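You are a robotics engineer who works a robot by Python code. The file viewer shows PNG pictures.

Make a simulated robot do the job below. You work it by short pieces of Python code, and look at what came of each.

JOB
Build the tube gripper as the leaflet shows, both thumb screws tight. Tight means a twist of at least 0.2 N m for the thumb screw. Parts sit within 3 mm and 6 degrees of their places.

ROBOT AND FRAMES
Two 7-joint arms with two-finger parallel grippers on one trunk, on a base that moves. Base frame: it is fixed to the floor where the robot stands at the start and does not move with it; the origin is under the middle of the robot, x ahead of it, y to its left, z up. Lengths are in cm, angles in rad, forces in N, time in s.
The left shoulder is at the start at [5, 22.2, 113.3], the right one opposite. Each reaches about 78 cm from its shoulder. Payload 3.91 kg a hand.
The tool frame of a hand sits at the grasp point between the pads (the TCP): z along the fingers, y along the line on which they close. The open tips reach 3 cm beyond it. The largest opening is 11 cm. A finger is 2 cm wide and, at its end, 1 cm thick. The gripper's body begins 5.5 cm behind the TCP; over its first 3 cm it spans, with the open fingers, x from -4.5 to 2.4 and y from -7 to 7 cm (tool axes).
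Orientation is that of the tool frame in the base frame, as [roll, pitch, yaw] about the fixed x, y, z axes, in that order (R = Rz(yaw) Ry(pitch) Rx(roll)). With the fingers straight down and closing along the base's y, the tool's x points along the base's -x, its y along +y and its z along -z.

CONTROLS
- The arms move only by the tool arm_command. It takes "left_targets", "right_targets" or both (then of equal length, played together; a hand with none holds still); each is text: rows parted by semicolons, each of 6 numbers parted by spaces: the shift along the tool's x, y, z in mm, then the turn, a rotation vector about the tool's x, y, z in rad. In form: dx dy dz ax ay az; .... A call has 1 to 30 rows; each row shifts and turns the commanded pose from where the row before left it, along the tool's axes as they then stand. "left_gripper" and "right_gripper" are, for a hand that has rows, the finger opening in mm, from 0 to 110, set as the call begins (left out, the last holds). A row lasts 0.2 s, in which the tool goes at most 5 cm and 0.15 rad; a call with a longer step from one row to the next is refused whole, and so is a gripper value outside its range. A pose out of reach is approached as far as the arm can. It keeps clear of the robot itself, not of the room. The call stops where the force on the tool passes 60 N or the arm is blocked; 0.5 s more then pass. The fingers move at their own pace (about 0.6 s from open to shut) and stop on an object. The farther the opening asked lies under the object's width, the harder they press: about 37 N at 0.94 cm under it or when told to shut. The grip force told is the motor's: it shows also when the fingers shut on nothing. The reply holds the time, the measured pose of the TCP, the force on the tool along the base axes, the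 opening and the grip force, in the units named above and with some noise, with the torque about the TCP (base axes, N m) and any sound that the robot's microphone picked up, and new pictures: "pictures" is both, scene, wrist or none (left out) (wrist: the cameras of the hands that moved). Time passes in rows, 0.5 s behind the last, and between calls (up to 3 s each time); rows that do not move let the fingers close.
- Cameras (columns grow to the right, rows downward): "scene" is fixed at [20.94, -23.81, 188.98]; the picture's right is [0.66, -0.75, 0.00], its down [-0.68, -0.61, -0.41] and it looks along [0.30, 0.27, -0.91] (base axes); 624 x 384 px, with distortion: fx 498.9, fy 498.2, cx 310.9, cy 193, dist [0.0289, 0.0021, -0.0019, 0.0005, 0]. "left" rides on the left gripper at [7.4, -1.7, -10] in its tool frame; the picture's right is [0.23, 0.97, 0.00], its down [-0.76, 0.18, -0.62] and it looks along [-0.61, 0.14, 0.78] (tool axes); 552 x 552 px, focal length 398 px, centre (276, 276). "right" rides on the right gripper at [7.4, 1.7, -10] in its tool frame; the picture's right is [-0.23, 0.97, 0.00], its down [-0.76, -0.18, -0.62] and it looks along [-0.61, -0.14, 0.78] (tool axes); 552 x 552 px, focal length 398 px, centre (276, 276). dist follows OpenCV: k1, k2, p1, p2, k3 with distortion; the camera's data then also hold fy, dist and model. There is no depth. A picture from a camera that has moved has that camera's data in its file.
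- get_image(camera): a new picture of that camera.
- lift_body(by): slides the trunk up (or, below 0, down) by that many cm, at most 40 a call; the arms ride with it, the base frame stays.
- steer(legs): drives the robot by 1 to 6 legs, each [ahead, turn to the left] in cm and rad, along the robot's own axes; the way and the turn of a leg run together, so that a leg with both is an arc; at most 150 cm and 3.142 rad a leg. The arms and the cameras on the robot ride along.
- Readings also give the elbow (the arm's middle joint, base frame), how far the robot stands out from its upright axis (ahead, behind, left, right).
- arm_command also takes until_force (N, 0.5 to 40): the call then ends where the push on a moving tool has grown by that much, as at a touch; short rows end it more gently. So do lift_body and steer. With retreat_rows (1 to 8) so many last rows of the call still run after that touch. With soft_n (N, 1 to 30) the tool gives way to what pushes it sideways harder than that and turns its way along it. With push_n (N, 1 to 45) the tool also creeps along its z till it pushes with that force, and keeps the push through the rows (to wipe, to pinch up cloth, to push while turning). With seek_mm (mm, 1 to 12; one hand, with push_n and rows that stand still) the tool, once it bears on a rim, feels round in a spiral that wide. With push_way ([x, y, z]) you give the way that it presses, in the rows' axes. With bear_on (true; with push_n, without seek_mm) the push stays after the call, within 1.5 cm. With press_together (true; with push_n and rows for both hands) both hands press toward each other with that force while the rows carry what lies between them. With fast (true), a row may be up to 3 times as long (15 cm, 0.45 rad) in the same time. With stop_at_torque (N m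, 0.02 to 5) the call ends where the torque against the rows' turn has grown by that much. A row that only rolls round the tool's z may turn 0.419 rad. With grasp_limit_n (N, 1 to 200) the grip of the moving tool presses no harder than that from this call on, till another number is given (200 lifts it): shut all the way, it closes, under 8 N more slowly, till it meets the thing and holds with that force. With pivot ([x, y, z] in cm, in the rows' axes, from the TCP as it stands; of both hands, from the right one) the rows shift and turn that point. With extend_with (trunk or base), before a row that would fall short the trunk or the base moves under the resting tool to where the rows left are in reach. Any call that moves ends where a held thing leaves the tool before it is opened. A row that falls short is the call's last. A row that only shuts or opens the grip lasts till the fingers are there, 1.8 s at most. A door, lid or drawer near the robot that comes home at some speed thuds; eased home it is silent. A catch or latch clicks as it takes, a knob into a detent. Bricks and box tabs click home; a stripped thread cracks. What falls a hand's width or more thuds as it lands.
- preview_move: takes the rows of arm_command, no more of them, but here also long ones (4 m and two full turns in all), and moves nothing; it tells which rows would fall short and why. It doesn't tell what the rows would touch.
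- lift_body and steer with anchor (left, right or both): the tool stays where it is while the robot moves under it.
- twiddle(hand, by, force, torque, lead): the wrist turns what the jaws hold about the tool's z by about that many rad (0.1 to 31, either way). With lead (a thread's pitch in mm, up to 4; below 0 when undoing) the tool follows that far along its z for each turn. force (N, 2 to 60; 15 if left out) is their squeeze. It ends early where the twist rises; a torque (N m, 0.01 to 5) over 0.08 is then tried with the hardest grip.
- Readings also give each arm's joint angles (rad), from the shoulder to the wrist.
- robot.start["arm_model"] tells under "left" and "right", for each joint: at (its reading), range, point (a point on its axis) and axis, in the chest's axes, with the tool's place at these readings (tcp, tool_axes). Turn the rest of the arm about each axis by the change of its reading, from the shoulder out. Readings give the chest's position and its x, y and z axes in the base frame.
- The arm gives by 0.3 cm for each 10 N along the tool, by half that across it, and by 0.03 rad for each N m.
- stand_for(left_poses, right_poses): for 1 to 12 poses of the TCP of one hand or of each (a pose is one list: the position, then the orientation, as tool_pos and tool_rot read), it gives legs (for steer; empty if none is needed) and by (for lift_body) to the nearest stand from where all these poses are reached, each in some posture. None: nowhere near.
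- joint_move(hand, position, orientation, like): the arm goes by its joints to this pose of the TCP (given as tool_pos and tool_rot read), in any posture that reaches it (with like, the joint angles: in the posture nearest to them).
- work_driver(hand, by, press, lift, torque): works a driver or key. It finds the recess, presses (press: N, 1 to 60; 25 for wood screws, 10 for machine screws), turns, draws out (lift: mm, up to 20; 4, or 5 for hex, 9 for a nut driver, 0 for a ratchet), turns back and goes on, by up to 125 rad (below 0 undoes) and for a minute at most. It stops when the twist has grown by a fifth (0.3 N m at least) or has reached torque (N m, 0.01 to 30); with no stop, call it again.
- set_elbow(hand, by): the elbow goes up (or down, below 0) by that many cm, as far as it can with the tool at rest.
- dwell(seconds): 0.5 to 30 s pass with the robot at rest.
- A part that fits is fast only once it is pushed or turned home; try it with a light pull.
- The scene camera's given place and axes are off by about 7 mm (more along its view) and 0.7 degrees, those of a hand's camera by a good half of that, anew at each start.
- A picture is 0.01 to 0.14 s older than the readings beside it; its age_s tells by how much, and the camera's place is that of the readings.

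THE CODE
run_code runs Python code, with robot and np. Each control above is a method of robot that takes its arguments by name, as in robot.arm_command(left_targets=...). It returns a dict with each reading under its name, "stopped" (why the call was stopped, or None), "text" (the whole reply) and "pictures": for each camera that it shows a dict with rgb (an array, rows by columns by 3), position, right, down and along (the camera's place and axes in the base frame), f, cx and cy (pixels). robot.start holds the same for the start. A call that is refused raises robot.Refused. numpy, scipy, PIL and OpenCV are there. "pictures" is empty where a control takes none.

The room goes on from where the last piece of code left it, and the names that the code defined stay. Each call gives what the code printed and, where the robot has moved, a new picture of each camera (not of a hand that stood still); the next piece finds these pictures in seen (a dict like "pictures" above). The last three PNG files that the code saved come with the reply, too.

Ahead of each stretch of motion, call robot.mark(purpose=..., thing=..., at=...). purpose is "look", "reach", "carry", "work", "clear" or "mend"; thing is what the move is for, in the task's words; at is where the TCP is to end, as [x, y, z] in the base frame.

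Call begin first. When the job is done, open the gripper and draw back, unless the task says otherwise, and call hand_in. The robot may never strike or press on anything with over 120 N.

Request:
begin()

```text
The code runs in /workdir/runs/start0.
time_s: 0.0
left_tool_pos: [38.85, 33.97, 120.5]
left_tool_rot: [3.141, 0.0, -3.14]
left_contact_force: [0.2, 0.6, -0.4]
left_wrist_torque: [0.0, 0.03, 0.0]
left_grip_width: 11.01
left_gripper_force: 0.1
left_joint angles: [-0.246, 2.346, 0.543, 1.562, 2.327, -1.726, 0.368]
left_elbow: [12.08, 42.71, 133.67]
right_tool_pos: [27.69, -3.88, 112.06]
right_tool_rot: [3.141, 0.0, 3.141]
right_contact_force: [0.4, -0.8, -0.3]
right_wrist_torque: [-0.02, 0.01, -0.03]
right_grip_width: 11.0
right_gripper_force: 0.0
right_joint angles: [1.911, 0.375, -1.243, 2.035, -1.072, 1.808, -1.368]
right_elbow: [31.43, -31.43, 123.33]
trunk travel left (down, up): [-37.5, 10.7]
robot x, y, heading: [0.12, 0.34, -0.001]
stands out: [43.3, 29.3, 50.0, 37.6]
chest position: [0.06, 0.04, 113.22]
chest axes: [[1.0, 0.0, 0.0], [0.0, 1.0, 0.0], [0.0, 0.0, 1.0]]
at 0 s; pictures: scene, right, left
```

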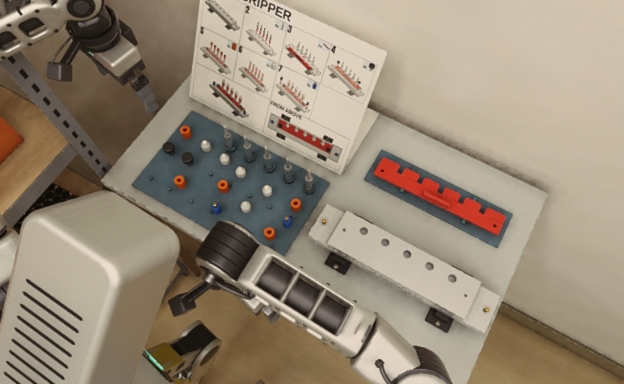

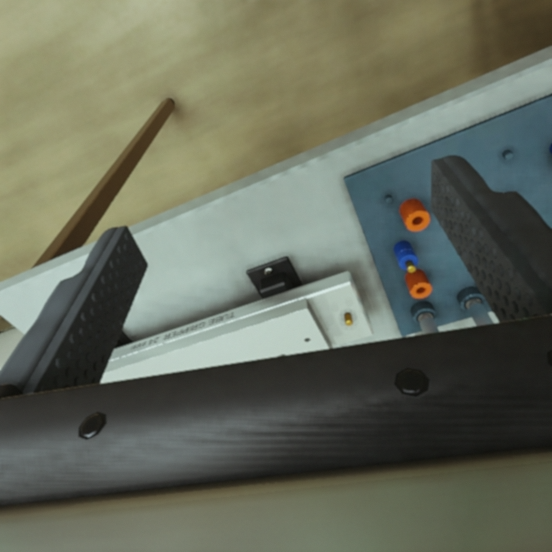

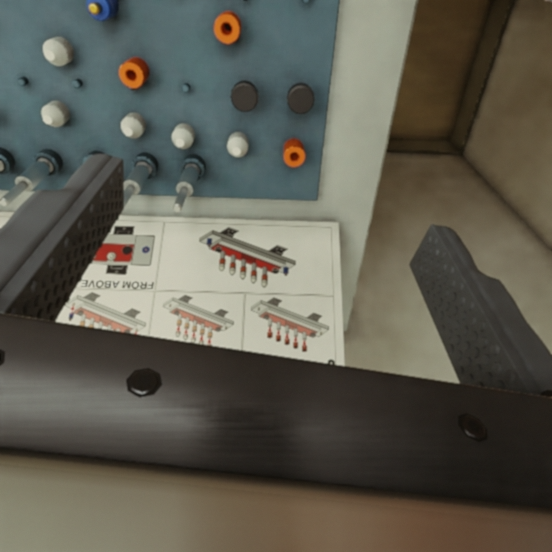

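```python
from PIL import Image
import cv2
print(robot.start.keys())
for k,v in robot.start['pictures'].items():
    print(k,{a:b for a,b in v.items() if a!='rgb'})
S=robot.start['pictures']['scene']['rgb']
def up(img,box,s,name):
    x0,y0,x1,y1=box
    im=Image.fromarray(img[y0:y1,x0:x1]).resize(((x1-x0)*s,(y1-y0)*s),Image.LANCZOS); im.save(name)
up(S,(180,0,400,185),5,'a.png')
up(S,(120,100,340,270),5,'b.png')
up(S,(295,140,530,345),5,'c.png')
print(robot.start['arm_model'])
print([m for m in dir(robot) if not m.startswith('_')])
```

```text
dict_keys(['stopped', 'text', 'time_s', 'left_tool_pos', 'left_tool_rot', 'left_contact_force', 'left_wrist_torque', 'left_grip_width', 'left_gripper_force', 'left_joint angles', 'left_elbow', 'right_tool_pos', 'right_tool_rot', 'right_contact_force', 'right_wrist_torque', 'right_grip_width', 'right_gripper_force', 'right_joint angles', 'right_elbow', 'trunk travel left (down, up)', 'robot x, y, heading', 'stands out', 'chest position', 'chest axes', 'pictures', 'arm_model'])
scene {'position': array([ 20.94, -23.81, 188.98]), 'right': array([ 0.6633, -0.7484,  0.    ]), 'down': array([-0.6841, -0.6063, -0.4054]), 'along': array([ 0.3034,  0.2689, -0.9142]), 'f': 498.9, 'cx': 310.9, 'cy': 193.0, 'fy': 498.2, 'dist': array([ 0.0289,  0.0021, -0.0019,  0.0005,  0.    ]), 'model': 'radial', 'age_s': 0.037}
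right {'position': array([ 20.35,  -2.19, 122.04]), 'right': array([2.268e-01, 9.740e-01, 3.000e-04]), 'down': array([ 0.7626, -0.1778,  0.6218]), 'along': array([ 0.6058, -0.1408, -0.7831]), 'f': 398.3, 'cx': 276.0, 'cy': 276.0, 'age_s': 0.037}
left {'position': array([ 31.41,  32.23, 130.71]), 'right': array([-0.2278,  0.9737, -0.0018]), 'down': array([0.76  , 0.179 , 0.6248]), 'along': array([ 0.6086,  0.141 , -0.7808]), 'f': 398.3, 'cx': 276.0, 'cy': 276.0, 'age_s': 0.027}
{'left': {'at': [-0.24592, 2.34642, 0.54227, 1.56155, 2.32652, -1.72578, 0.36809], 'range': [[-1.15192, 2.96706], [-0.40143, 2.56563], [-2.56563, 2.56563], [0.03491, 2.51327], [-2.86234, 2.86234], [-2.00713, 2.00713], [-3.00197, 3.00197]], 'point': [[5.0, 15.78, 0.0], [5.0, 22.22, 0.0], [6.52, 28.6, 6.06], [11.92, 42.75, 20.51], [20.74, 40.91, 23.29], [38.79, 33.97, 26.33], [38.8, 33.97, 20.83]], 'axis': [[0.0, -1.0, 0.0], [0.9699, 0.0, -0.2435], [-0.1705, -0.714, -0.6791], [0.3516, 0.5998, -0.7188], [-0.922, 0.3547, -0.155], [-0.359, -0.9333, -0.0003], [-0.0007, 0.0, 1.0]], 'slides': [False, False, False, False, False, False, False], 'tcp': [38.81, 33.97, 7.33], 'tool_axes': [[-1.0, -0.0009, -0.0007], [-0.0009, 1.0, 0.0], [0.0007, 0.0, -1.0]]}, 'right': {'at': [1.91114, 0.37594, -1.24337, 2.03488, -1.07128, 1.80868, -1.36834], 'range': [[-1.15192, 2.96706], [-0.40143, 2.56563], [-2.56563, 2.56563], [0.03491, 2.51327], [-2.86234, 2.86234], [-2.00713, 2.00713], [-3.00197, 3.00197]], 'point': [[5.0, -15.78, 0.0], [5.0, -22.22, 0.0], [12.83, -25.5, 2.77], [31.53, -31.39, 10.08], [31.5, -22.48, 13.18], [27.67, -3.84, 17.8], [27.67, -3.84, 12.3]], 'axis': [[0.0, -1.0, 0.0], [0.3338, 0.0, -0.9426], [0.8768, -0.3671, 0.3105], [-0.4274, -0.2991, 0.8532], [-0.1954, 0.9519, 0.2359], [-0.9796, -0.2011, 0.0003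], [-0.0003, 0.0002, -1.0]], 'slides': [False, False, False, False, False, False, False], 'tcp': [27.67, -3.84, -1.2], 'tool_axes': [[-1.0, -0.0001, 0.0003], [-0.0001, 1.0, 0.0002], [-0.0003, 0.0002, -1.0]]}}
['Refused', 'start']
at 0 s; pictures: a.png, b.png, c.png
```

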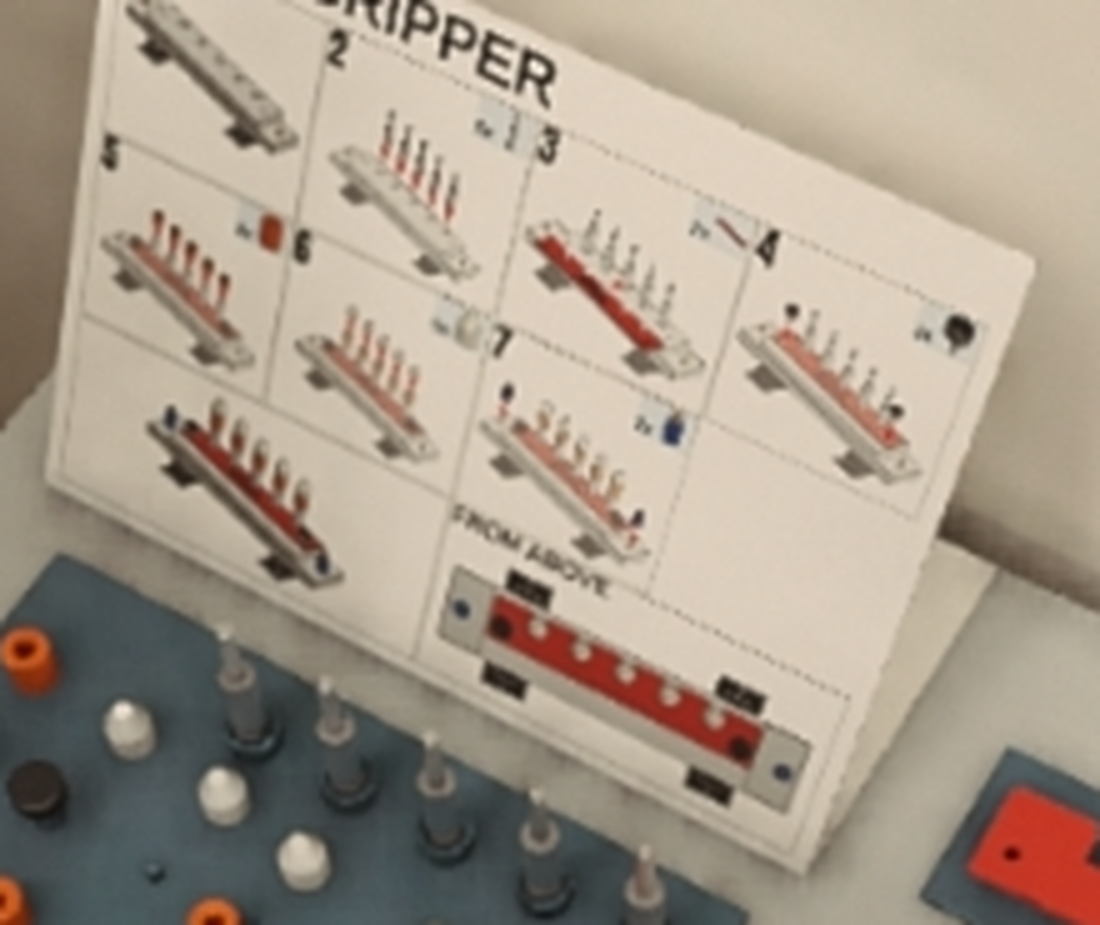

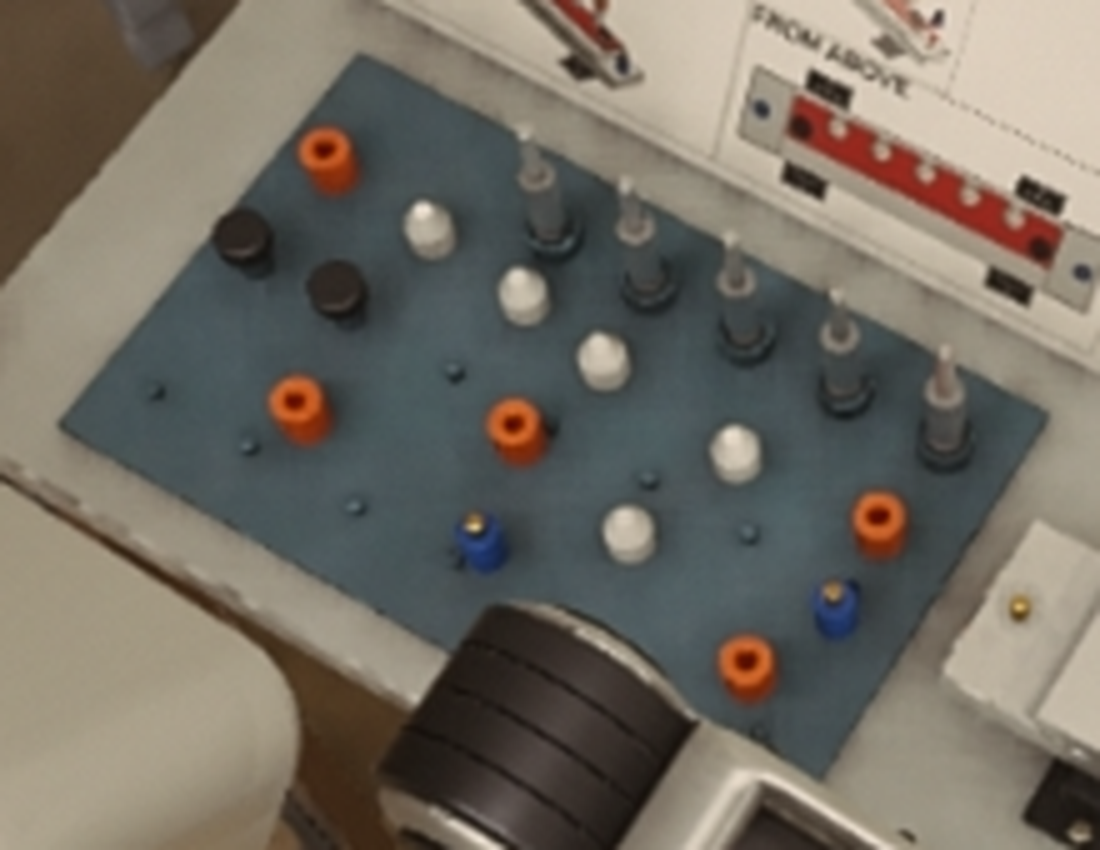

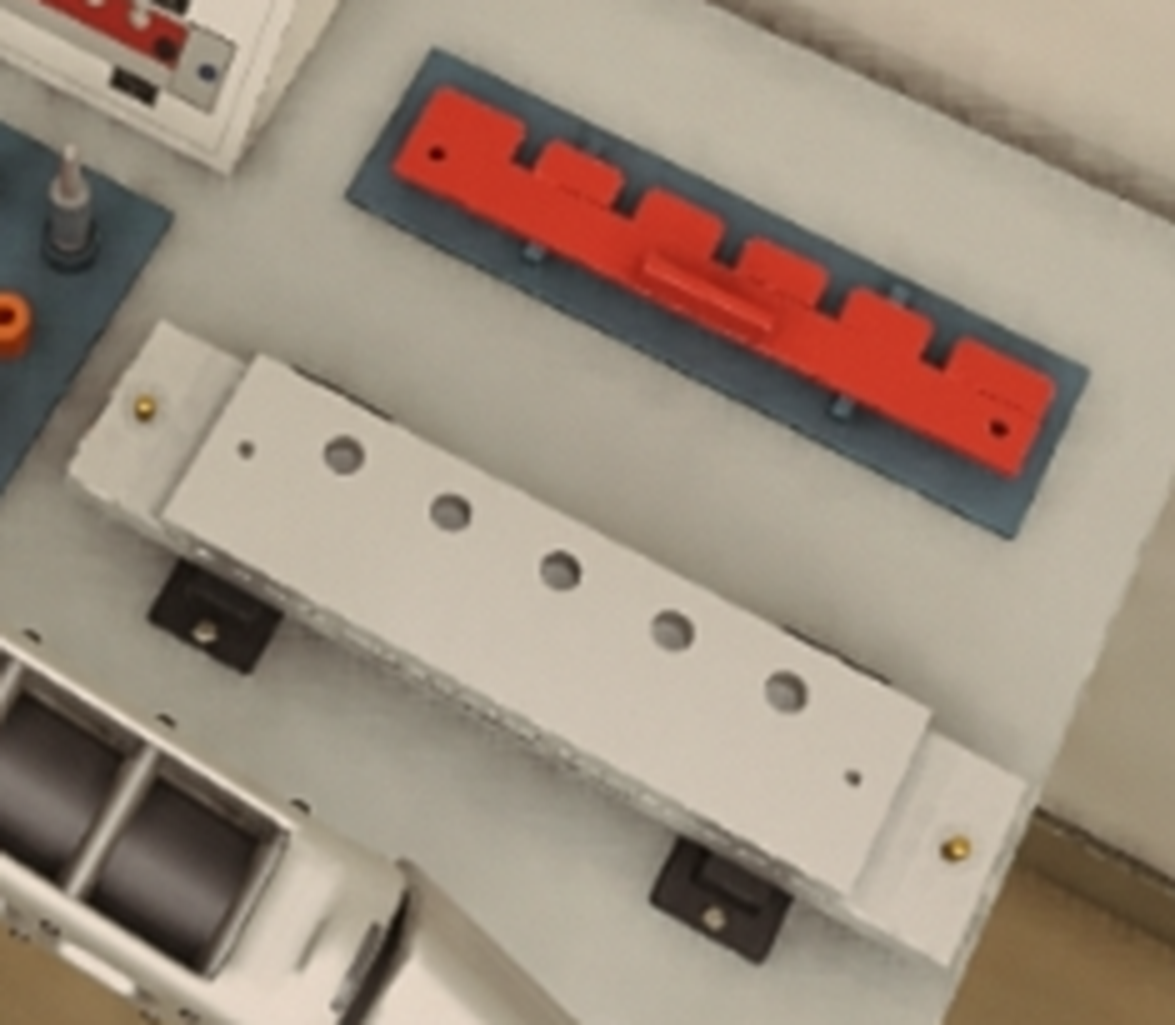

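```python
def avg(cam,n=8):
    ims=[];p=None
    for i in range(n):
        r=robot.get_image(camera=cam)
        p=r['pictures'][cam]
        ims.append(p['rgb'].astype(np.float32))
    q=dict(p); q['rgb']=np.clip(np.mean(ims,0)+.5,0,255).astype(np.uint8); q['f32']=np.mean(ims,0)
    return q
r=robot.get_image(camera='scene'); print(r.keys(), r['text'])
S0=avg('scene',16); L0=avg('left',8); R0=avg('right',8)
src=np.float32([[198,0],[387,51],[341,175],[189,96]])
# leaflet corners: BL(189.5,96) BR(341,175) TR(387,51); TL out of frame
up(S0['rgb'],(180,0,400,185),6,'a.png')
up(L0['rgb'][::-1,::-1].copy(),(190,170,552,360),4,'b.png')
up(L0['rgb'],(0,0,360,230),4,'c.png')
```

```text
dict_keys(['stopped', 'text', 'taken', 'pictures']) taken
at 0 s; pictures: a.png, b.png, c.png
```

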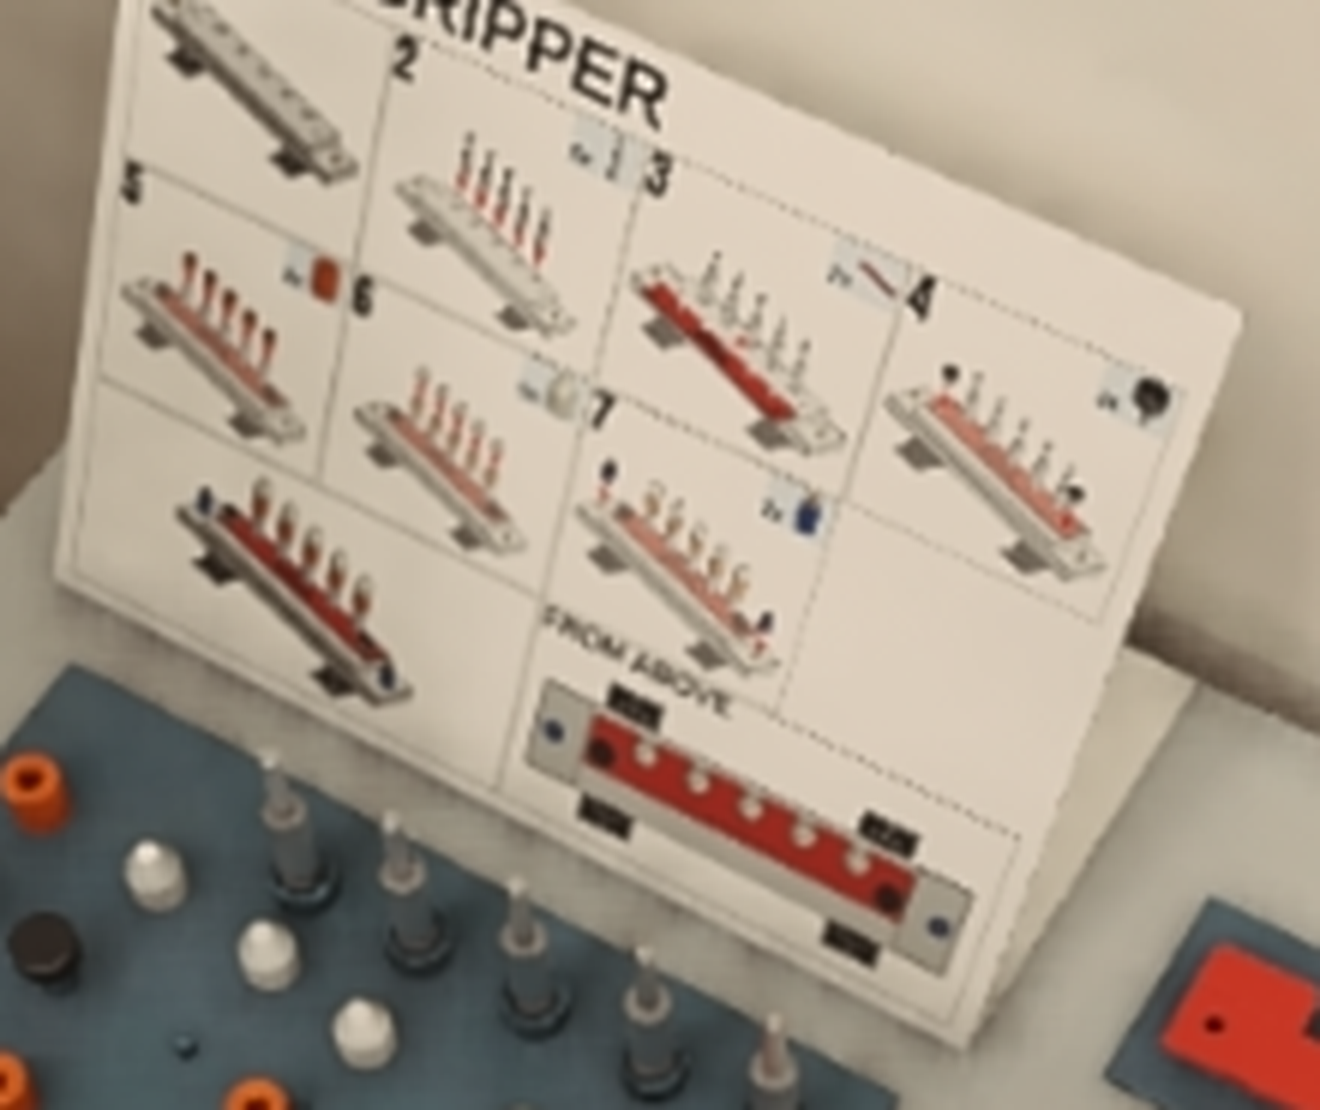

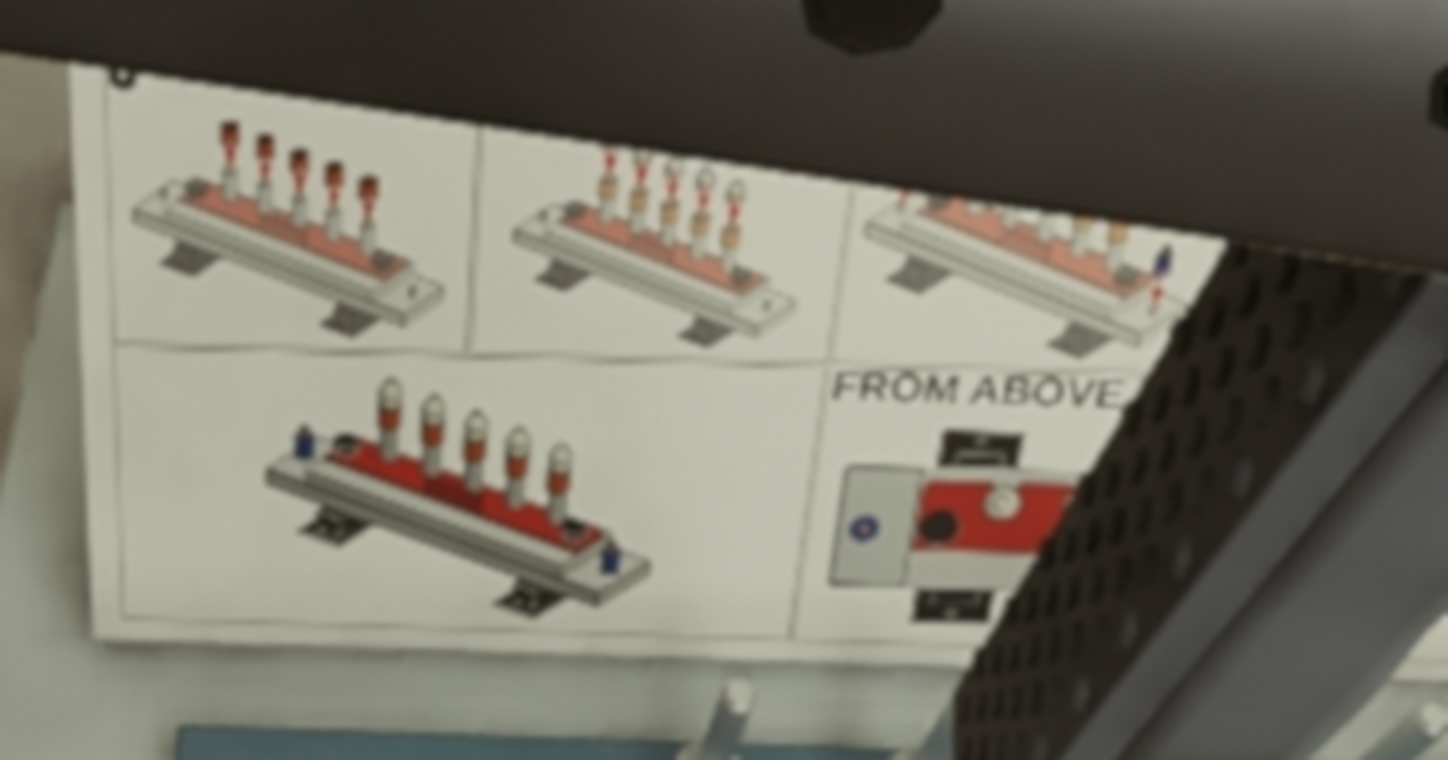

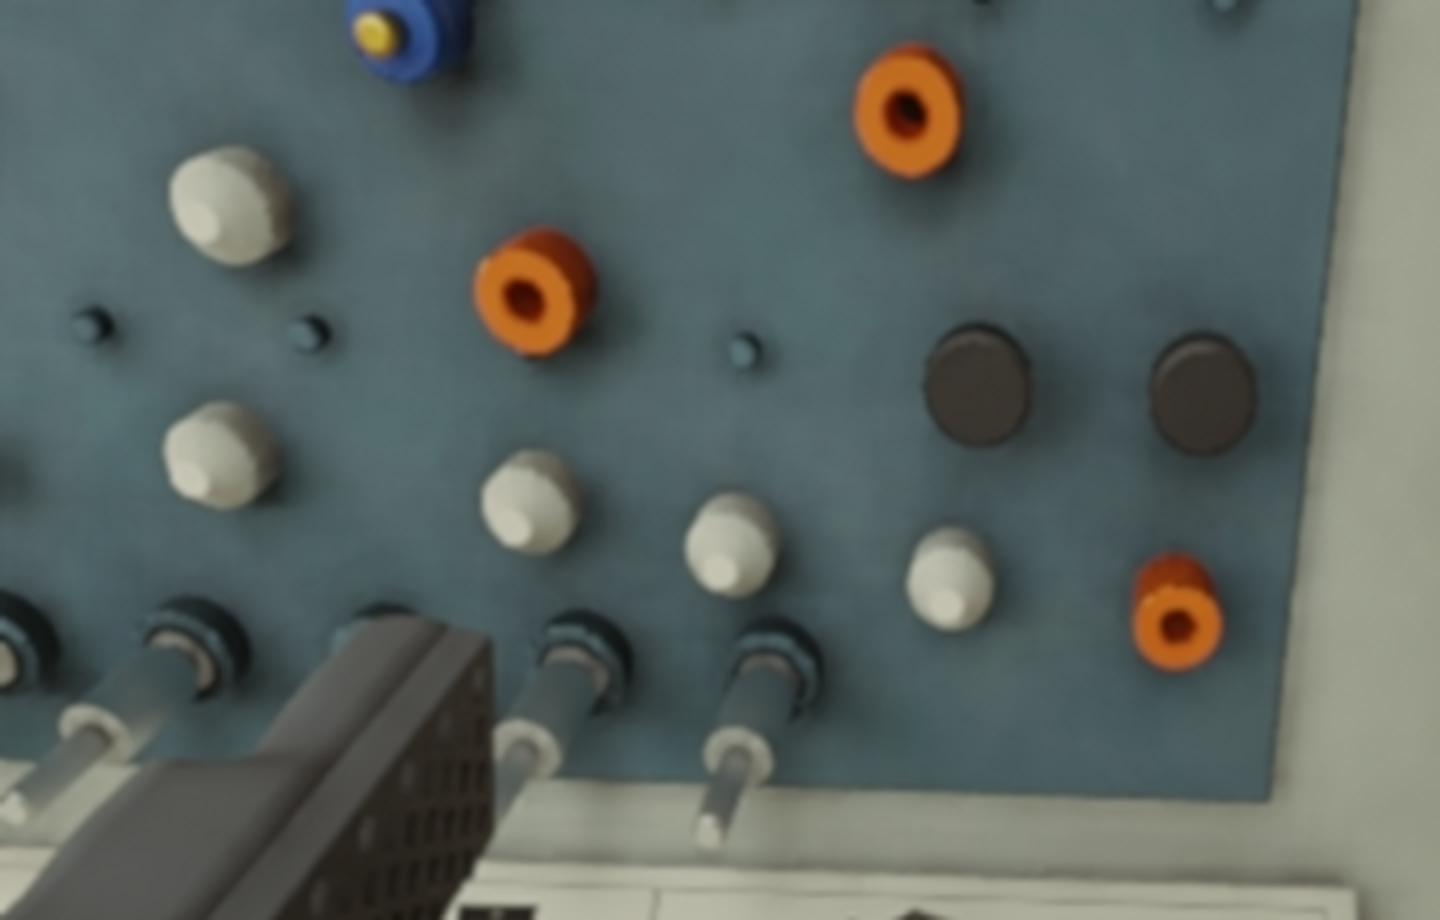

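```python
from scipy.spatial.transform import Rotation as Rot
np.set_printoptions(precision=3,suppress=True,linewidth=160)
def ray(p,u,v):
    if 'dist' in p:
        K=np.array([[p['f'],0,p['cx']],[0,p['fy'],p['cy']],[0,0,1]])
        x,y=cv2.undistortPoints(np.array([[[u,v]]],float),K,np.array(p['dist'],float))[0,0]
    else:
        x=(u-p['cx'])/p['f']; y=(v-p['cy'])/p['f']
    d=x*np.array(p['right'])+y*np.array(p['down'])+np.array(p['along'])
    return np.array(p['position'],float),d/np.linalg.norm(d)
def proj(p,X):
    d=np.array(X,float)-p['position']
    c=np.array([d@p['right'],d@p['down'],d@p['along']])
    if 'dist' in p:
        K=np.array([[p['f'],0,p['cx']],[0,p['fy'],p['cy']],[0,0,1]])
        return cv2.projectPoints(c[None],np.zeros(3),np.zeros(3),K,np.array(p['dist'],float))[0][0,0]
    return np.array([p['cx']+p['f']*c[0]/c[2],p['cy']+p['f']*c[1]/c[2]])
def onz(p,u,v,z):
    o,d=ray(p,u,v); return o+d*(z-o[2])/d[2]
def tri(obs):
    A=np.zeros((3,3));b=np.zeros(3);rs=[ray(*o) for o in obs]
    for o,d in rs:
        M=np.eye(3)-np.outer(d,d);A+=M;b+=M@o
    X=np.linalg.solve(A,b)
    return X,[round(float(np.linalg.norm(np.cross(X-o,d))),2) for o,d in rs]
sb=lambda x,y:(S0,120+x/5,100+y/5)
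sc=lambda x,y:(S0,295+x/5,140+y/5)
lc=lambda x,y:(L0,x/4,y/4)
for n,a,b in [('o1',(324,150),(1177,626)),('o2',(294,402),(906,112)),('o3',(513,424),(523,300)),('k1',(241,238),(1203,397)),('k2',(337,288),(978,388)),('matc',(360,55),(1270,800)),
  ('pin1tip',(525,132),(709,828)),('pin1sh',(537,176),(738,756)),('w1',(425,210),(948,605)),('w2',(521,277),(722,573)),('blue',(474,523),(375,34)),('peg',(455,371),(744,352)),('pin4tip',(838,298),(13,805))]:
    print(n,*tri([sb(*a),lc(*b)]))
up(R0['rgb'],(230,150,510,370),5,'a.png')
```

```text
o1 [46.789 37.736 89.712] [0.28, 0.28]
o2 [36.998 29.041 89.853] [0.13, 0.13]
o3 [42.604 20.975 90.218] [0.19, 0.19]
k1 [41.073 36.906 89.943] [0.24, 0.24]
k2 [42.069 31.587 90.308] [0.19, 0.19]
matc [52.34  42.15  87.023] [0.4, 0.4]
pin1tip [51.061 27.244 97.473] [0.27, 0.27]
pin1sh [51.028 27.265 93.816] [0.27, 0.27]
w1 [47.534 31.75  90.058] [0.22, 0.22]
w2 [47.971 25.963 90.196] [0.22, 0.22]
blue [37.928 18.323 91.414] [0.11, 0.11]
peg [43.158 25.747 88.134] [0.18, 0.18]
pin4tip [53.916 11.709 97.819] [0.26, 0.26]
at 0 s; pictures: a.png
```

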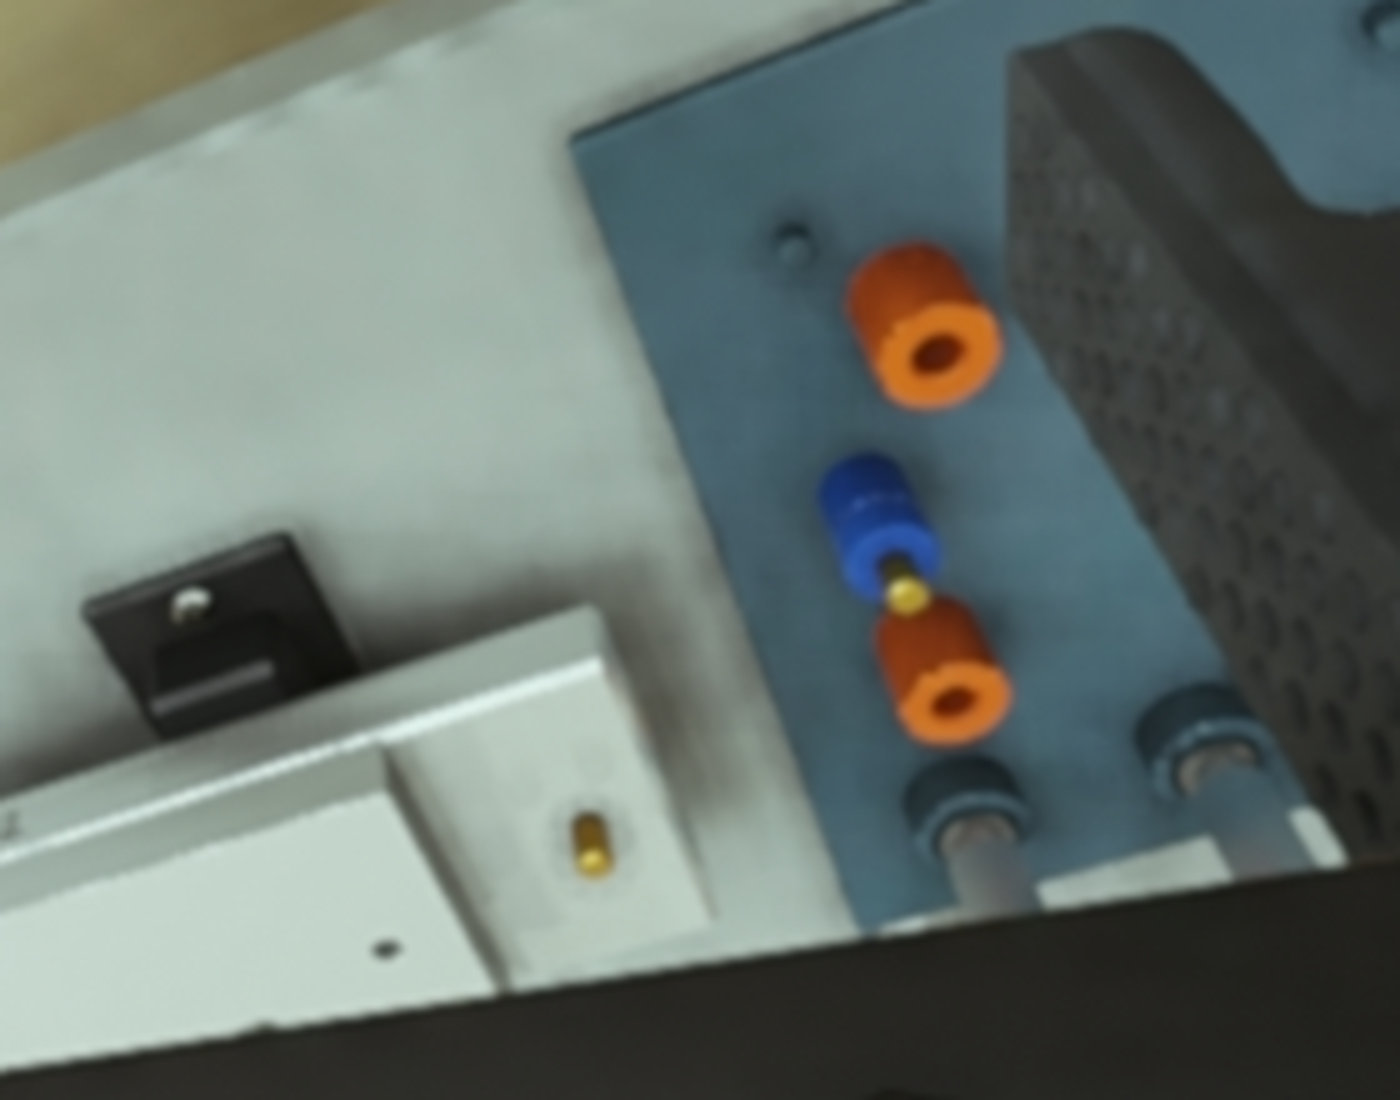

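```python
ra=lambda x,y:(R0,230+x/5,150+y/5)
for n,a,b in [('o4',sb(746,661),ra(937,352)),('o5',sb(878,516),ra(953,701)),('b2',sb(833,594),ra(907,595)),('nip',sc(145,408),ra(593,862)),('hole',sc(246,449),ra(386,948)),('foot',sc(205,631),ra(191,604)),('blockc',sc(163,515),ra(388,790)),('basec',sc(70,467),ra(604,660)),('matc',sb(822,778),ra(572,143))]:
    print(n,*tri([a,b]))
for z in (92.5,):
  for q in [(246,449),(344,454),(451,512),(561,570),(673,631),(786,692),(853,778),(163,515),(260,354),(931,712),(850,890)]:
    print(q,onz(*sc(*q),z))
for q in [(145,408),(956,849)]: print(q,onz(*sc(*q),92.5))
for q in [(437,153),(999,428),(392,167),(443,87),(1055,383),(1015,477),(650,262),(772,322)]: print(q,onz(*sc(*q),88.5))
# rectify leaflet
src=np.float32([[180+55/6,580/6],[180+963/6,1050/6],[180+1243/6,312/6],[180+118/6,0]])
for n,a,b in [('BL',(S0,180+55/6,580/6),(L0,552-(190+95/4),552-(170+637/4)))]: print(n,*tri([a,b]))
```

```text
o4 [41.108  5.845 90.818] [0.21, 0.21]
o5 [49.567  6.08  90.903] [0.17, 0.17]
b2 [45.342  4.786 92.299] [0.26, 0.26]
nip [49.66  -1.766 93.615] [0.23, 0.23]
hole [50.928 -6.136 93.898] [0.14, 0.14]
foot [45.437 -9.003 88.342] [0.14, 0.14]
blockc [46.661 -5.368 93.74 ] [0.21, 0.21]
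basec [46.221 -0.78  91.614] [0.15, 0.15]
matc [40.946  1.53  80.938] [0.75, 0.75]
(246, 449) [51.302 -6.013 92.5  ]
(344, 454) [53.795 -9.152 92.5  ]
(451, 512) [ 54.732 -13.962  92.5  ]
(561, 570) [ 55.729 -18.761  92.5  ]
(673, 631) [ 56.656 -23.591  92.5  ]
(786, 692) [ 57.589 -28.341  92.5  ]
(853, 778) [ 56.509 -32.213  92.5  ]
(163, 515) [46.899 -5.321 92.5  ]
(260, 354) [54.905 -3.75  92.5  ]
(931, 712) [ 60.676 -33.004  92.5  ]
(850, 890) [ 52.882 -34.544  92.5  ]
(145, 408) [49.914 -1.741 92.5  ]
(956, 849) [ 56.843 -36.669  92.5  ]
(437, 153) [69.056 -2.619 88.5  ]
(999, 428) [ 74.568 -28.663  88.5  ]
(392, 167) [67.171 -1.546 88.5  ]
(443, 87) [71.87  -0.744 88.5  ]
(1055, 383) [ 77.892 -29.311  88.5  ]
(1015, 477) [ 73.144 -30.382  88.5  ]
(650, 262) [ 71.037 -12.954  88.5  ]
(772, 322) [ 72.224 -18.616  88.5  ]
BL [54.558 45.445 87.467] [0.42, 0.42]
at 0 s; pictures: none, as the robot has not moved
```

```python
up(S0['rgb'],(0,150,330,384),4,'a.png')
up(S0['rgb'],(0,0,220,220),5,'b.png')
for q in [(103,181),(150,212),(200,243),(548,195),(468,384),(195,72),(378,113)]: print('table',q,onz(S0,*q,87))
for q in [(0,285),(200,220),(400,130),(552,62)]: print('edgeR',q,onz(R0,*q,87))
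print('leg foot',onz(R0,171,103,0),'leg top',onz(R0,50,255,84),onz(R0,50,255,60))
for z in (10,20,30): print('base',z,onz(S0,220,345,z),onz(S0,197,323,z),onz(S0,145,350,z))
for z in (113,125,135,145): print('tower',z,onz(S0,178,240,z),onz(S0,110,192,z),onz(S0,30,210,z))
print('leaflet BR',onz(S0,180+963/6,1050/6,87))
for z in (105,110,115): print('leaflet TR',onz(S0,180+1243/6,312/6,z))
th=0.195
def pose(x,y,z,yaw=th): return [x,y,z,np.pi,0,np.pi+yaw]
allp=[pose(46.8,37.7,91),pose(46.8,37.7,108),pose(41,36.9,92),pose(37,29,91),pose(37.9,18.3,91),pose(41,5.8,91),pose(51,27.2,108),pose(56.8,-36.7,96),pose(56.5,-32.2,98),pose(57.6,-28.3,110),pose(71.6,-15.8,92),pose(49.7,-1.8,96)]
print('R',robot.stand_for(right_poses=allp)['text'])
print('L',robot.stand_for(left_poses=allp)['text'])
print('both',robot.stand_for(left_poses=[pose(46.8,37.7,91),pose(41,36.9,92),pose(51,27.2,108),pose(53.8,-9.2,108),pose(51.3,-6,98)],right_poses=[pose(42,31.6,92),pose(37,29,91),pose(48,26,108),pose(52,22,108),pose(56.8,-36.7,96),pose(71.6,-15.8,92)])['text'])
```

```text
table (103, 181) [25.947 43.12  87.   ]
table (150, 212) [27.943 29.555 87.   ]
table (200, 243) [30.279 16.159 87.   ]
table (548, 195) [ 89.227 -33.484  87.   ]
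table (468, 384) [ 44.785 -42.567  87.   ]
table (195, 72) [60.326 49.74  87.   ]
table (378, 113) [81.219  8.08  87.   ]
edgeR (0, 285) [ 41.571 -39.53   87.   ]
edgeR (200, 220) [ 38.676 -14.331  87.   ]
edgeR (400, 130) [34.106  5.699 87.   ]
edgeR (552, 62) [31.431 17.563 87.   ]
leg foot [ 45.236 -39.308   0.   ] leg top [ 40.716 -34.078  84.   ] [ 53.565 -54.197  60.   ]
base 10 [16.523 14.186 10.   ] [16.379 25.581 10.   ] [-1.588 32.258 10.   ]
base 20 [16.77  12.063 20.   ] [16.634 22.821 20.   ] [-0.33  29.126 20.   ]
base 30 [17.016  9.94  30.   ] [16.889 20.062 30.   ] [ 0.929 25.993 30.   ]
tower 113 [ 25.922   8.958 113.   ] [ 24.146  23.604 113.   ] [ 13.528  30.705 113.   ]
tower 125 [ 25.135   3.783 125.   ] [ 23.64   16.116 125.   ] [ 14.699  22.095 125.   ]
tower 135 [ 24.479  -0.53  135.   ] [ 23.218   9.875 135.   ] [ 15.674  14.92  135.   ]
tower 145 [ 23.824  -4.843 145.   ] [ 22.796   3.635 145.   ] [ 16.65    7.745 145.   ]
leaflet BR [62.595  4.124 87.   ]
leaflet TR [ 83.609  10.386 105.   ]
leaflet TR [ 79.878   8.35  110.   ]
leaflet TR [ 76.147   6.314 115.   ]
R legs: [[0.0, 0.464], [16.77, 0.0], [0.0, 0.059]]
by: 10.0
L legs: [[0.0, -0.983], [27.04, 0.0], [0.0, 0.721]]
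by: 10.0
both legs: None
by: None
at 0 s; pictures: scene, a.png, b.png
```

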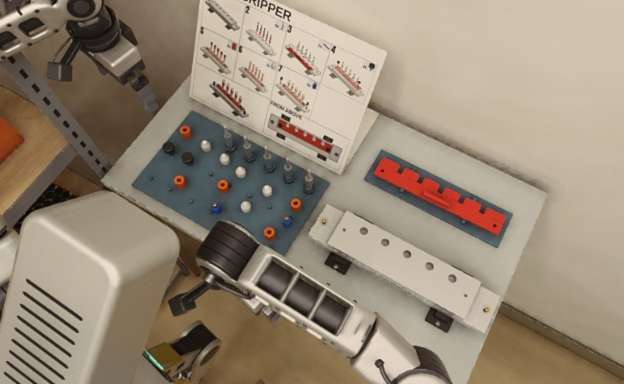

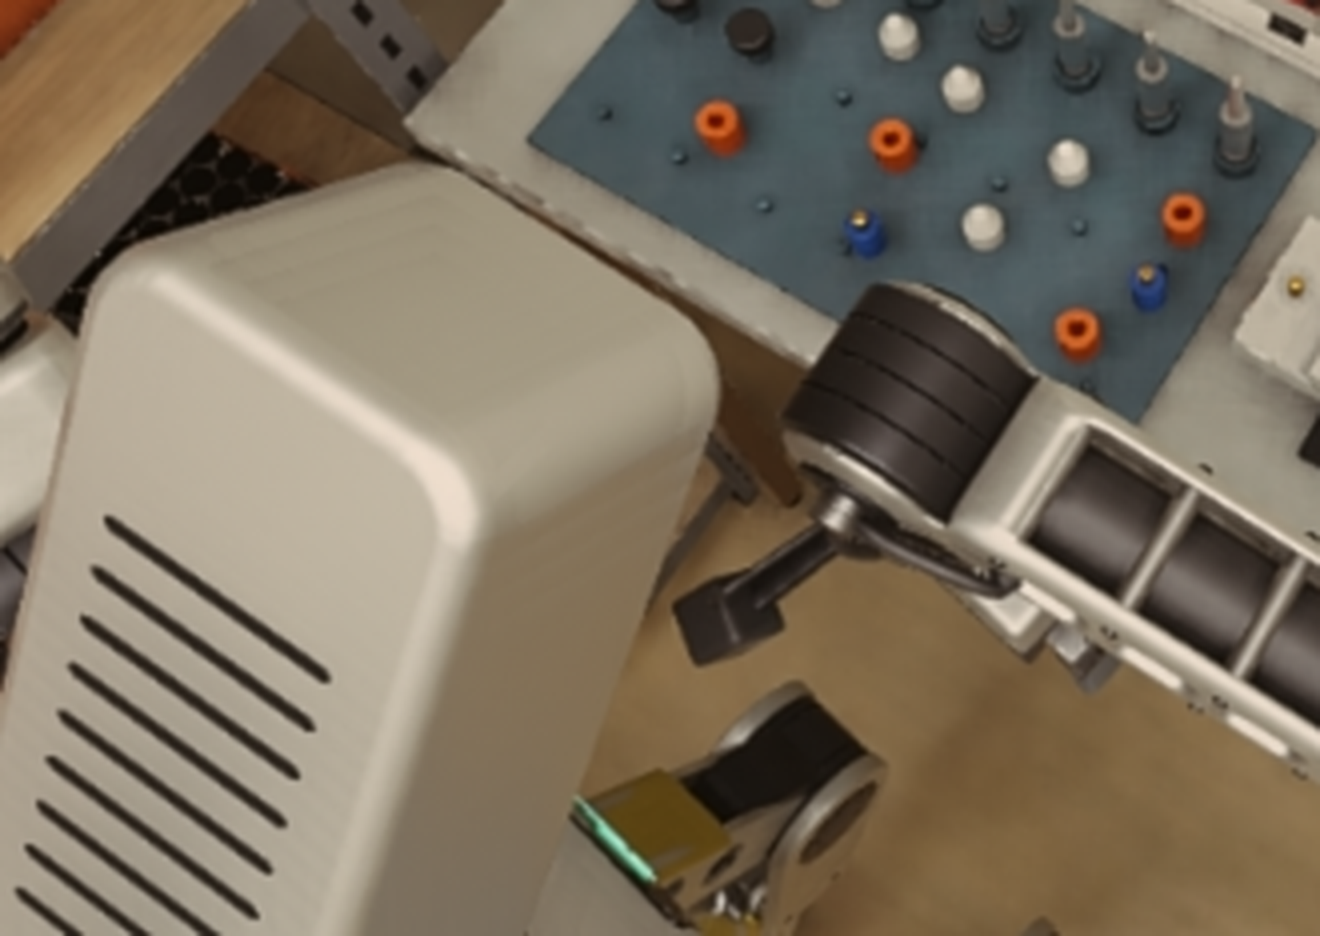

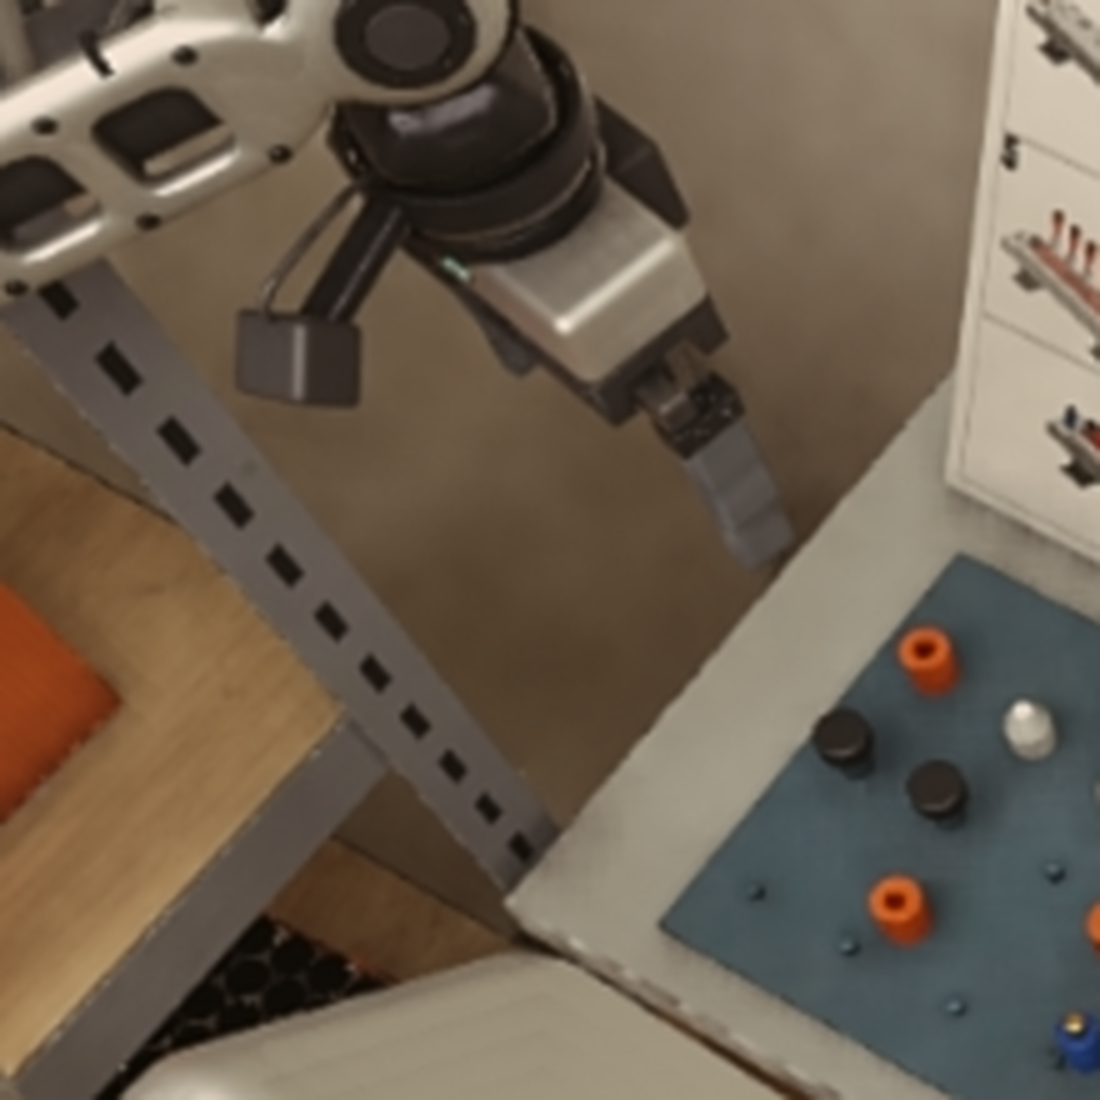

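```python
AM=robot.start['arm_model']
def fk(h,q,full=False):
    m=AM[h];R=np.eye(3);t=np.zeros(3);pts=[];axs=[]
    for i in range(7):
        a=np.array(m['axis'][i]);a=a/np.linalg.norm(a);p=np.array(m['point'][i])
        pts.append(R@p+t);axs.append(R@a)
        th_=q[i]-m['at'][i];K=np.array([[0,-a[2],a[1]],[a[2],0,-a[0]],[-a[1],a[0],0]])
        Ri=np.eye(3)+np.sin(th_)*K+(1-np.cos(th_))*K@K
        t=t+R@(p-Ri@p);R=R@Ri
    P=R@np.array(m['tcp'])+t;T=R@np.array(m['tool_axes']).T
    return (P,T,np.array(pts),np.array(axs)) if full else (P,T)
def ik(h,P,T,q0,it=80):
    q=np.array(q0,float);rg=np.array(AM[h]['range']);mid=rg.mean(1);hw=(rg[:,1]-rg[:,0])/2
    for k in range(it):
        p,t,pts,axs=fk(h,q,True)
        e=np.r_[(P-p)/30,Rot.from_matrix(T@t.T).as_rotvec()]
        J=np.vstack([np.cross(axs,p-pts).T/30,axs.T])
        Jp=J.T@np.linalg.inv(J@J.T+1e-3*np.eye(6))
        g=-((q-mid)/hw)**7*0.3 if k<it-12 else np.zeros(7)
        dq=Jp@e+(np.eye(7)-Jp@J)@g
        dq*=min(1,0.3/max(1e-9,np.abs(dq).max()))
        q=np.clip(q+dq,rg[:,0],rg[:,1])
    p,t=fk(h,q)
    err=np.linalg.norm(P-p)+30*np.linalg.norm(Rot.from_matrix(T@t.T).as_rotvec())
    return q,err,np.minimum(q-rg[:,0],rg[:,1]-q)
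def Rz(a): return Rot.from_euler('z',a).as_matrix()
DOWN=np.diag([-1.,1,-1])
def test(h,stand,zc,pts,yaw=0.195):
    x,y,hd=stand;out=[]
    for n,p in pts.items():
        P=Rz(-hd)@(np.array(p[:3])-[x,y,zc]);T=Rz((p[3] if len(p)>3 else yaw)-hd)@DOWN
        q,e,mg=ik(h,P,T,AM[h]['at'],50)
        out.append(f"{n}:{'X%.0f'%e if e>0.2 else '%.2f(j%d)'%(mg.min(),mg.argmin()+1)}")
    print(h,stand,zc,' '.join(out))
pts=dict(O1=(46.8,37.7,92),K1=(41,36.9,92),K2=(42,31.6,92),O2=(37,29,92),B1=(37.9,18.3,92),O4=(41,5.8,92),P1=(51,27.3,95),P1u=(51,27.3,106),P2=(52,22,95),H1=(53.8,-9.2,108),H2=(54.7,-14,104),H3=(55.7,-18.8,104),H5=(57.6,-28.3,108),S1=(51.3,-6,98),S2=(56.5,-32.2,98),N2=(56.8,-36.7,96),PL=(71.6,-15.8,92))
for st in [(10,1,0.2),(13,2,0.3),(10,3,0.45),(12,4,0.55)]:
  for zc in (113,120):
    test('right',st,zc,pts); test('left',st,zc,pts)
print('upright',onz(S0,185,272,0),[onz(S0,105,170,z) for z in (40,50,60)],[onz(S0,15,58,z) for z in (90,100,110)])
```

```text
right (10, 1, 0.2) 113 O1:X28 K1:X33 K2:X14 O2:X6 B1:0.29(j2) O4:0.45(j4) P1:X5 P1u:X9 P2:0.19(j2) H1:0.37(j6) H2:0.37(j6) H3:0.32(j6) H5:0.17(j6) S1:0.50(j6) S2:0.27(j7) N2:0.12(j7) PL:0.28(j7)
left (10, 1, 0.2) 113 O1:0.24(j2) K1:0.36(j2) K2:0.24(j2) O2:0.19(j4) B1:X0 O4:X23 P1:0.02(j2) P1u:0.05(j2) P2:X4 H1:X52 H2:X60 H3:X68 H5:X83 S1:X46 S2:X90 N2:X97 PL:X80
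right (10, 1, 0.2) 120 O1:X36 K1:X35 K2:X15 O2:X7 B1:0.28(j2) O4:0.50(j4) P1:X6 P1u:X5 P2:0.18(j2) H1:0.45(j6) H2:0.45(j6) H3:0.42(j6) H5:0.29(j6) S1:0.51(j4) S2:0.27(j7) N2:0.12(j7) PL:0.26(j7)
left (10, 1, 0.2) 120 O1:0.10(j1) K1:0.22(j1) K2:0.13(j1) O2:0.16(j1) B1:X7 O4:X29 P1:X2 P1u:0.04(j2) P2:X10 H1:X52 H2:X61 H3:X69 H5:X84 S1:X49 S2:X92 N2:X99 PL:X83
right (13, 2, 0.3) 113 O1:X27 K1:X18 K2:X0 O2:0.05(j2) B1:0.38(j2) O4:0.27(j4) P1:0.19(j2) P1u:0.16(j2) P2:0.39(j2) H1:0.32(j6) H2:0.30(j6) H3:0.22(j6) H5:0.02(j6) S1:0.29(j4) S2:0.26(j7) N2:0.10(j7) PL:0.42(j7)
left (13, 2, 0.3) 113 O1:0.16(j2) K1:0.27(j2) K2:0.16(j2) O2:0.16(j4) B1:X5 O4:X29 P1:X2 P1u:X1 P2:X10 H1:X56 H2:X65 H3:X72 H5:X87 S1:X51 S2:X95 N2:X102 PL:X84
right (13, 2, 0.3) 120 O1:X30 K1:X20 K2:X1 O2:0.04(j2) B1:0.37(j2) O4:0.32(j4) P1:0.18(j2) P1u:0.18(j2) P2:0.38(j2) H1:0.37(j4) H2:0.34(j4) H3:0.36(j6) H5:0.21(j6) S1:0.29(j4) S2:0.26(j7) N2:0.11(j7) PL:0.41(j7)
left (13, 2, 0.3) 120 O1:0.06(j1) K1:0.16(j1) K2:0.07(j1) O2:0.09(j1) B1:X13 O4:X35 P1:X8 P1u:X1 P2:X16 H1:X57 H2:X66 H3:X74 H5:X89 S1:X54 S2:X97 N2:X105 PL:X87
right (10, 3, 0.45) 113 O1:X2 K1:0.04(j2) K2:0.26(j2) O2:0.29(j2) B1:0.55(j4) O4:0.18(j4) P1:0.45(j2) P1u:0.42(j2) P2:0.56(j6) H1:0.19(j6) H2:0.17(j6) H3:0.12(j6) H5:0.15(j6) S1:0.26(j4) S2:0.15(j7) N2:0.00(j7) PL:0.36(j7)
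left (10, 3, 0.45) 113 O1:X5 K1:0.03(j2) K2:X3 O2:X1 B1:X18 O4:X40 P1:X21 P1u:X18 P2:X28 H1:X68 H2:X76 H3:X83 H5:X96 S1:X63 S2:X104 N2:X112 PL:X97
right (10, 3, 0.45) 120 O1:X6 K1:0.02(j2) K2:0.24(j2) O2:0.28(j2) B1:0.60(j4) O4:0.23(j4) P1:0.44(j2) P1u:0.44(j2) P2:0.61(j6) H1:0.30(j6) H2:0.34(j4) H3:0.35(j6) H5:0.28(j7) S1:0.26(j4) S2:0.16(j7) N2:0.00(j7) PL:0.34(j7)
left (10, 3, 0.45) 120 O1:X13 K1:X4 K2:X11 O2:X8 B1:X24 O4:X45 P1:X25 P1u:X19 P2:X32 H1:X69 H2:X78 H3:X85 H5:X99 S1:X66 S2:X108 N2:X121 PL:X99
right (12, 4, 0.55) 113 O1:0.22(j2) K1:0.21(j2) K2:0.40(j2) O2:0.40(j2) B1:0.40(j4) O4:0.02(j4) P1:0.56(j6) P1u:0.47(j6) P2:0.56(j6) H1:0.06(j6) H2:0.17(j6) H3:0.32(j4) H5:0.17(j7) S1:0.10(j4) S2:0.07(j7) N2:X2 PL:0.40(j7)
left (12, 4, 0.55) 113 O1:X12 K1:X2 K2:X9 O2:X6 B1:X23 O4:X45 P1:X26 P1u:X24 P2:X33 H1:X71 H2:X80 H3:X87 H5:X99 S1:X68 S2:X107 N2:X114 PL:X101
right (12, 4, 0.55) 120 O1:0.20(j2) K1:0.20(j2) K2:0.39(j2) O2:0.39(j2) B1:0.45(j4) O4:0.08(j4) P1:0.61(j6) P1u:0.53(j6) P2:0.61(j6) H1:0.19(j4) H2:0.19(j4) H3:0.26(j4) H5:0.20(j7) S1:0.09(j4) S2:0.09(j7) N2:X2 PL:0.39(j7)
left (12, 4, 0.55) 120 O1:X18 K1:X10 K2:X16 O2:X13 B1:X29 O4:X51 P1:X31 P1u:X25 P2:X37 H1:X73 H2:X82 H3:X90 H5:X102 S1:X71 S2:X110 N2:X121 PL:X104
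upright [26.322 45.991  0.   ] [array([31.269, 76.657, 40.   ]), array([30.576, 69.913, 50.   ]), array([29.883, 63.17 , 60.   ])] [array([32.891, 82.911, 90.   ]), array([ 31.683,  72.129, 100.   ]), array([ 30.476,  61.347, 110.   ])]
at 0 s; pictures: none, as the robot has not moved
```

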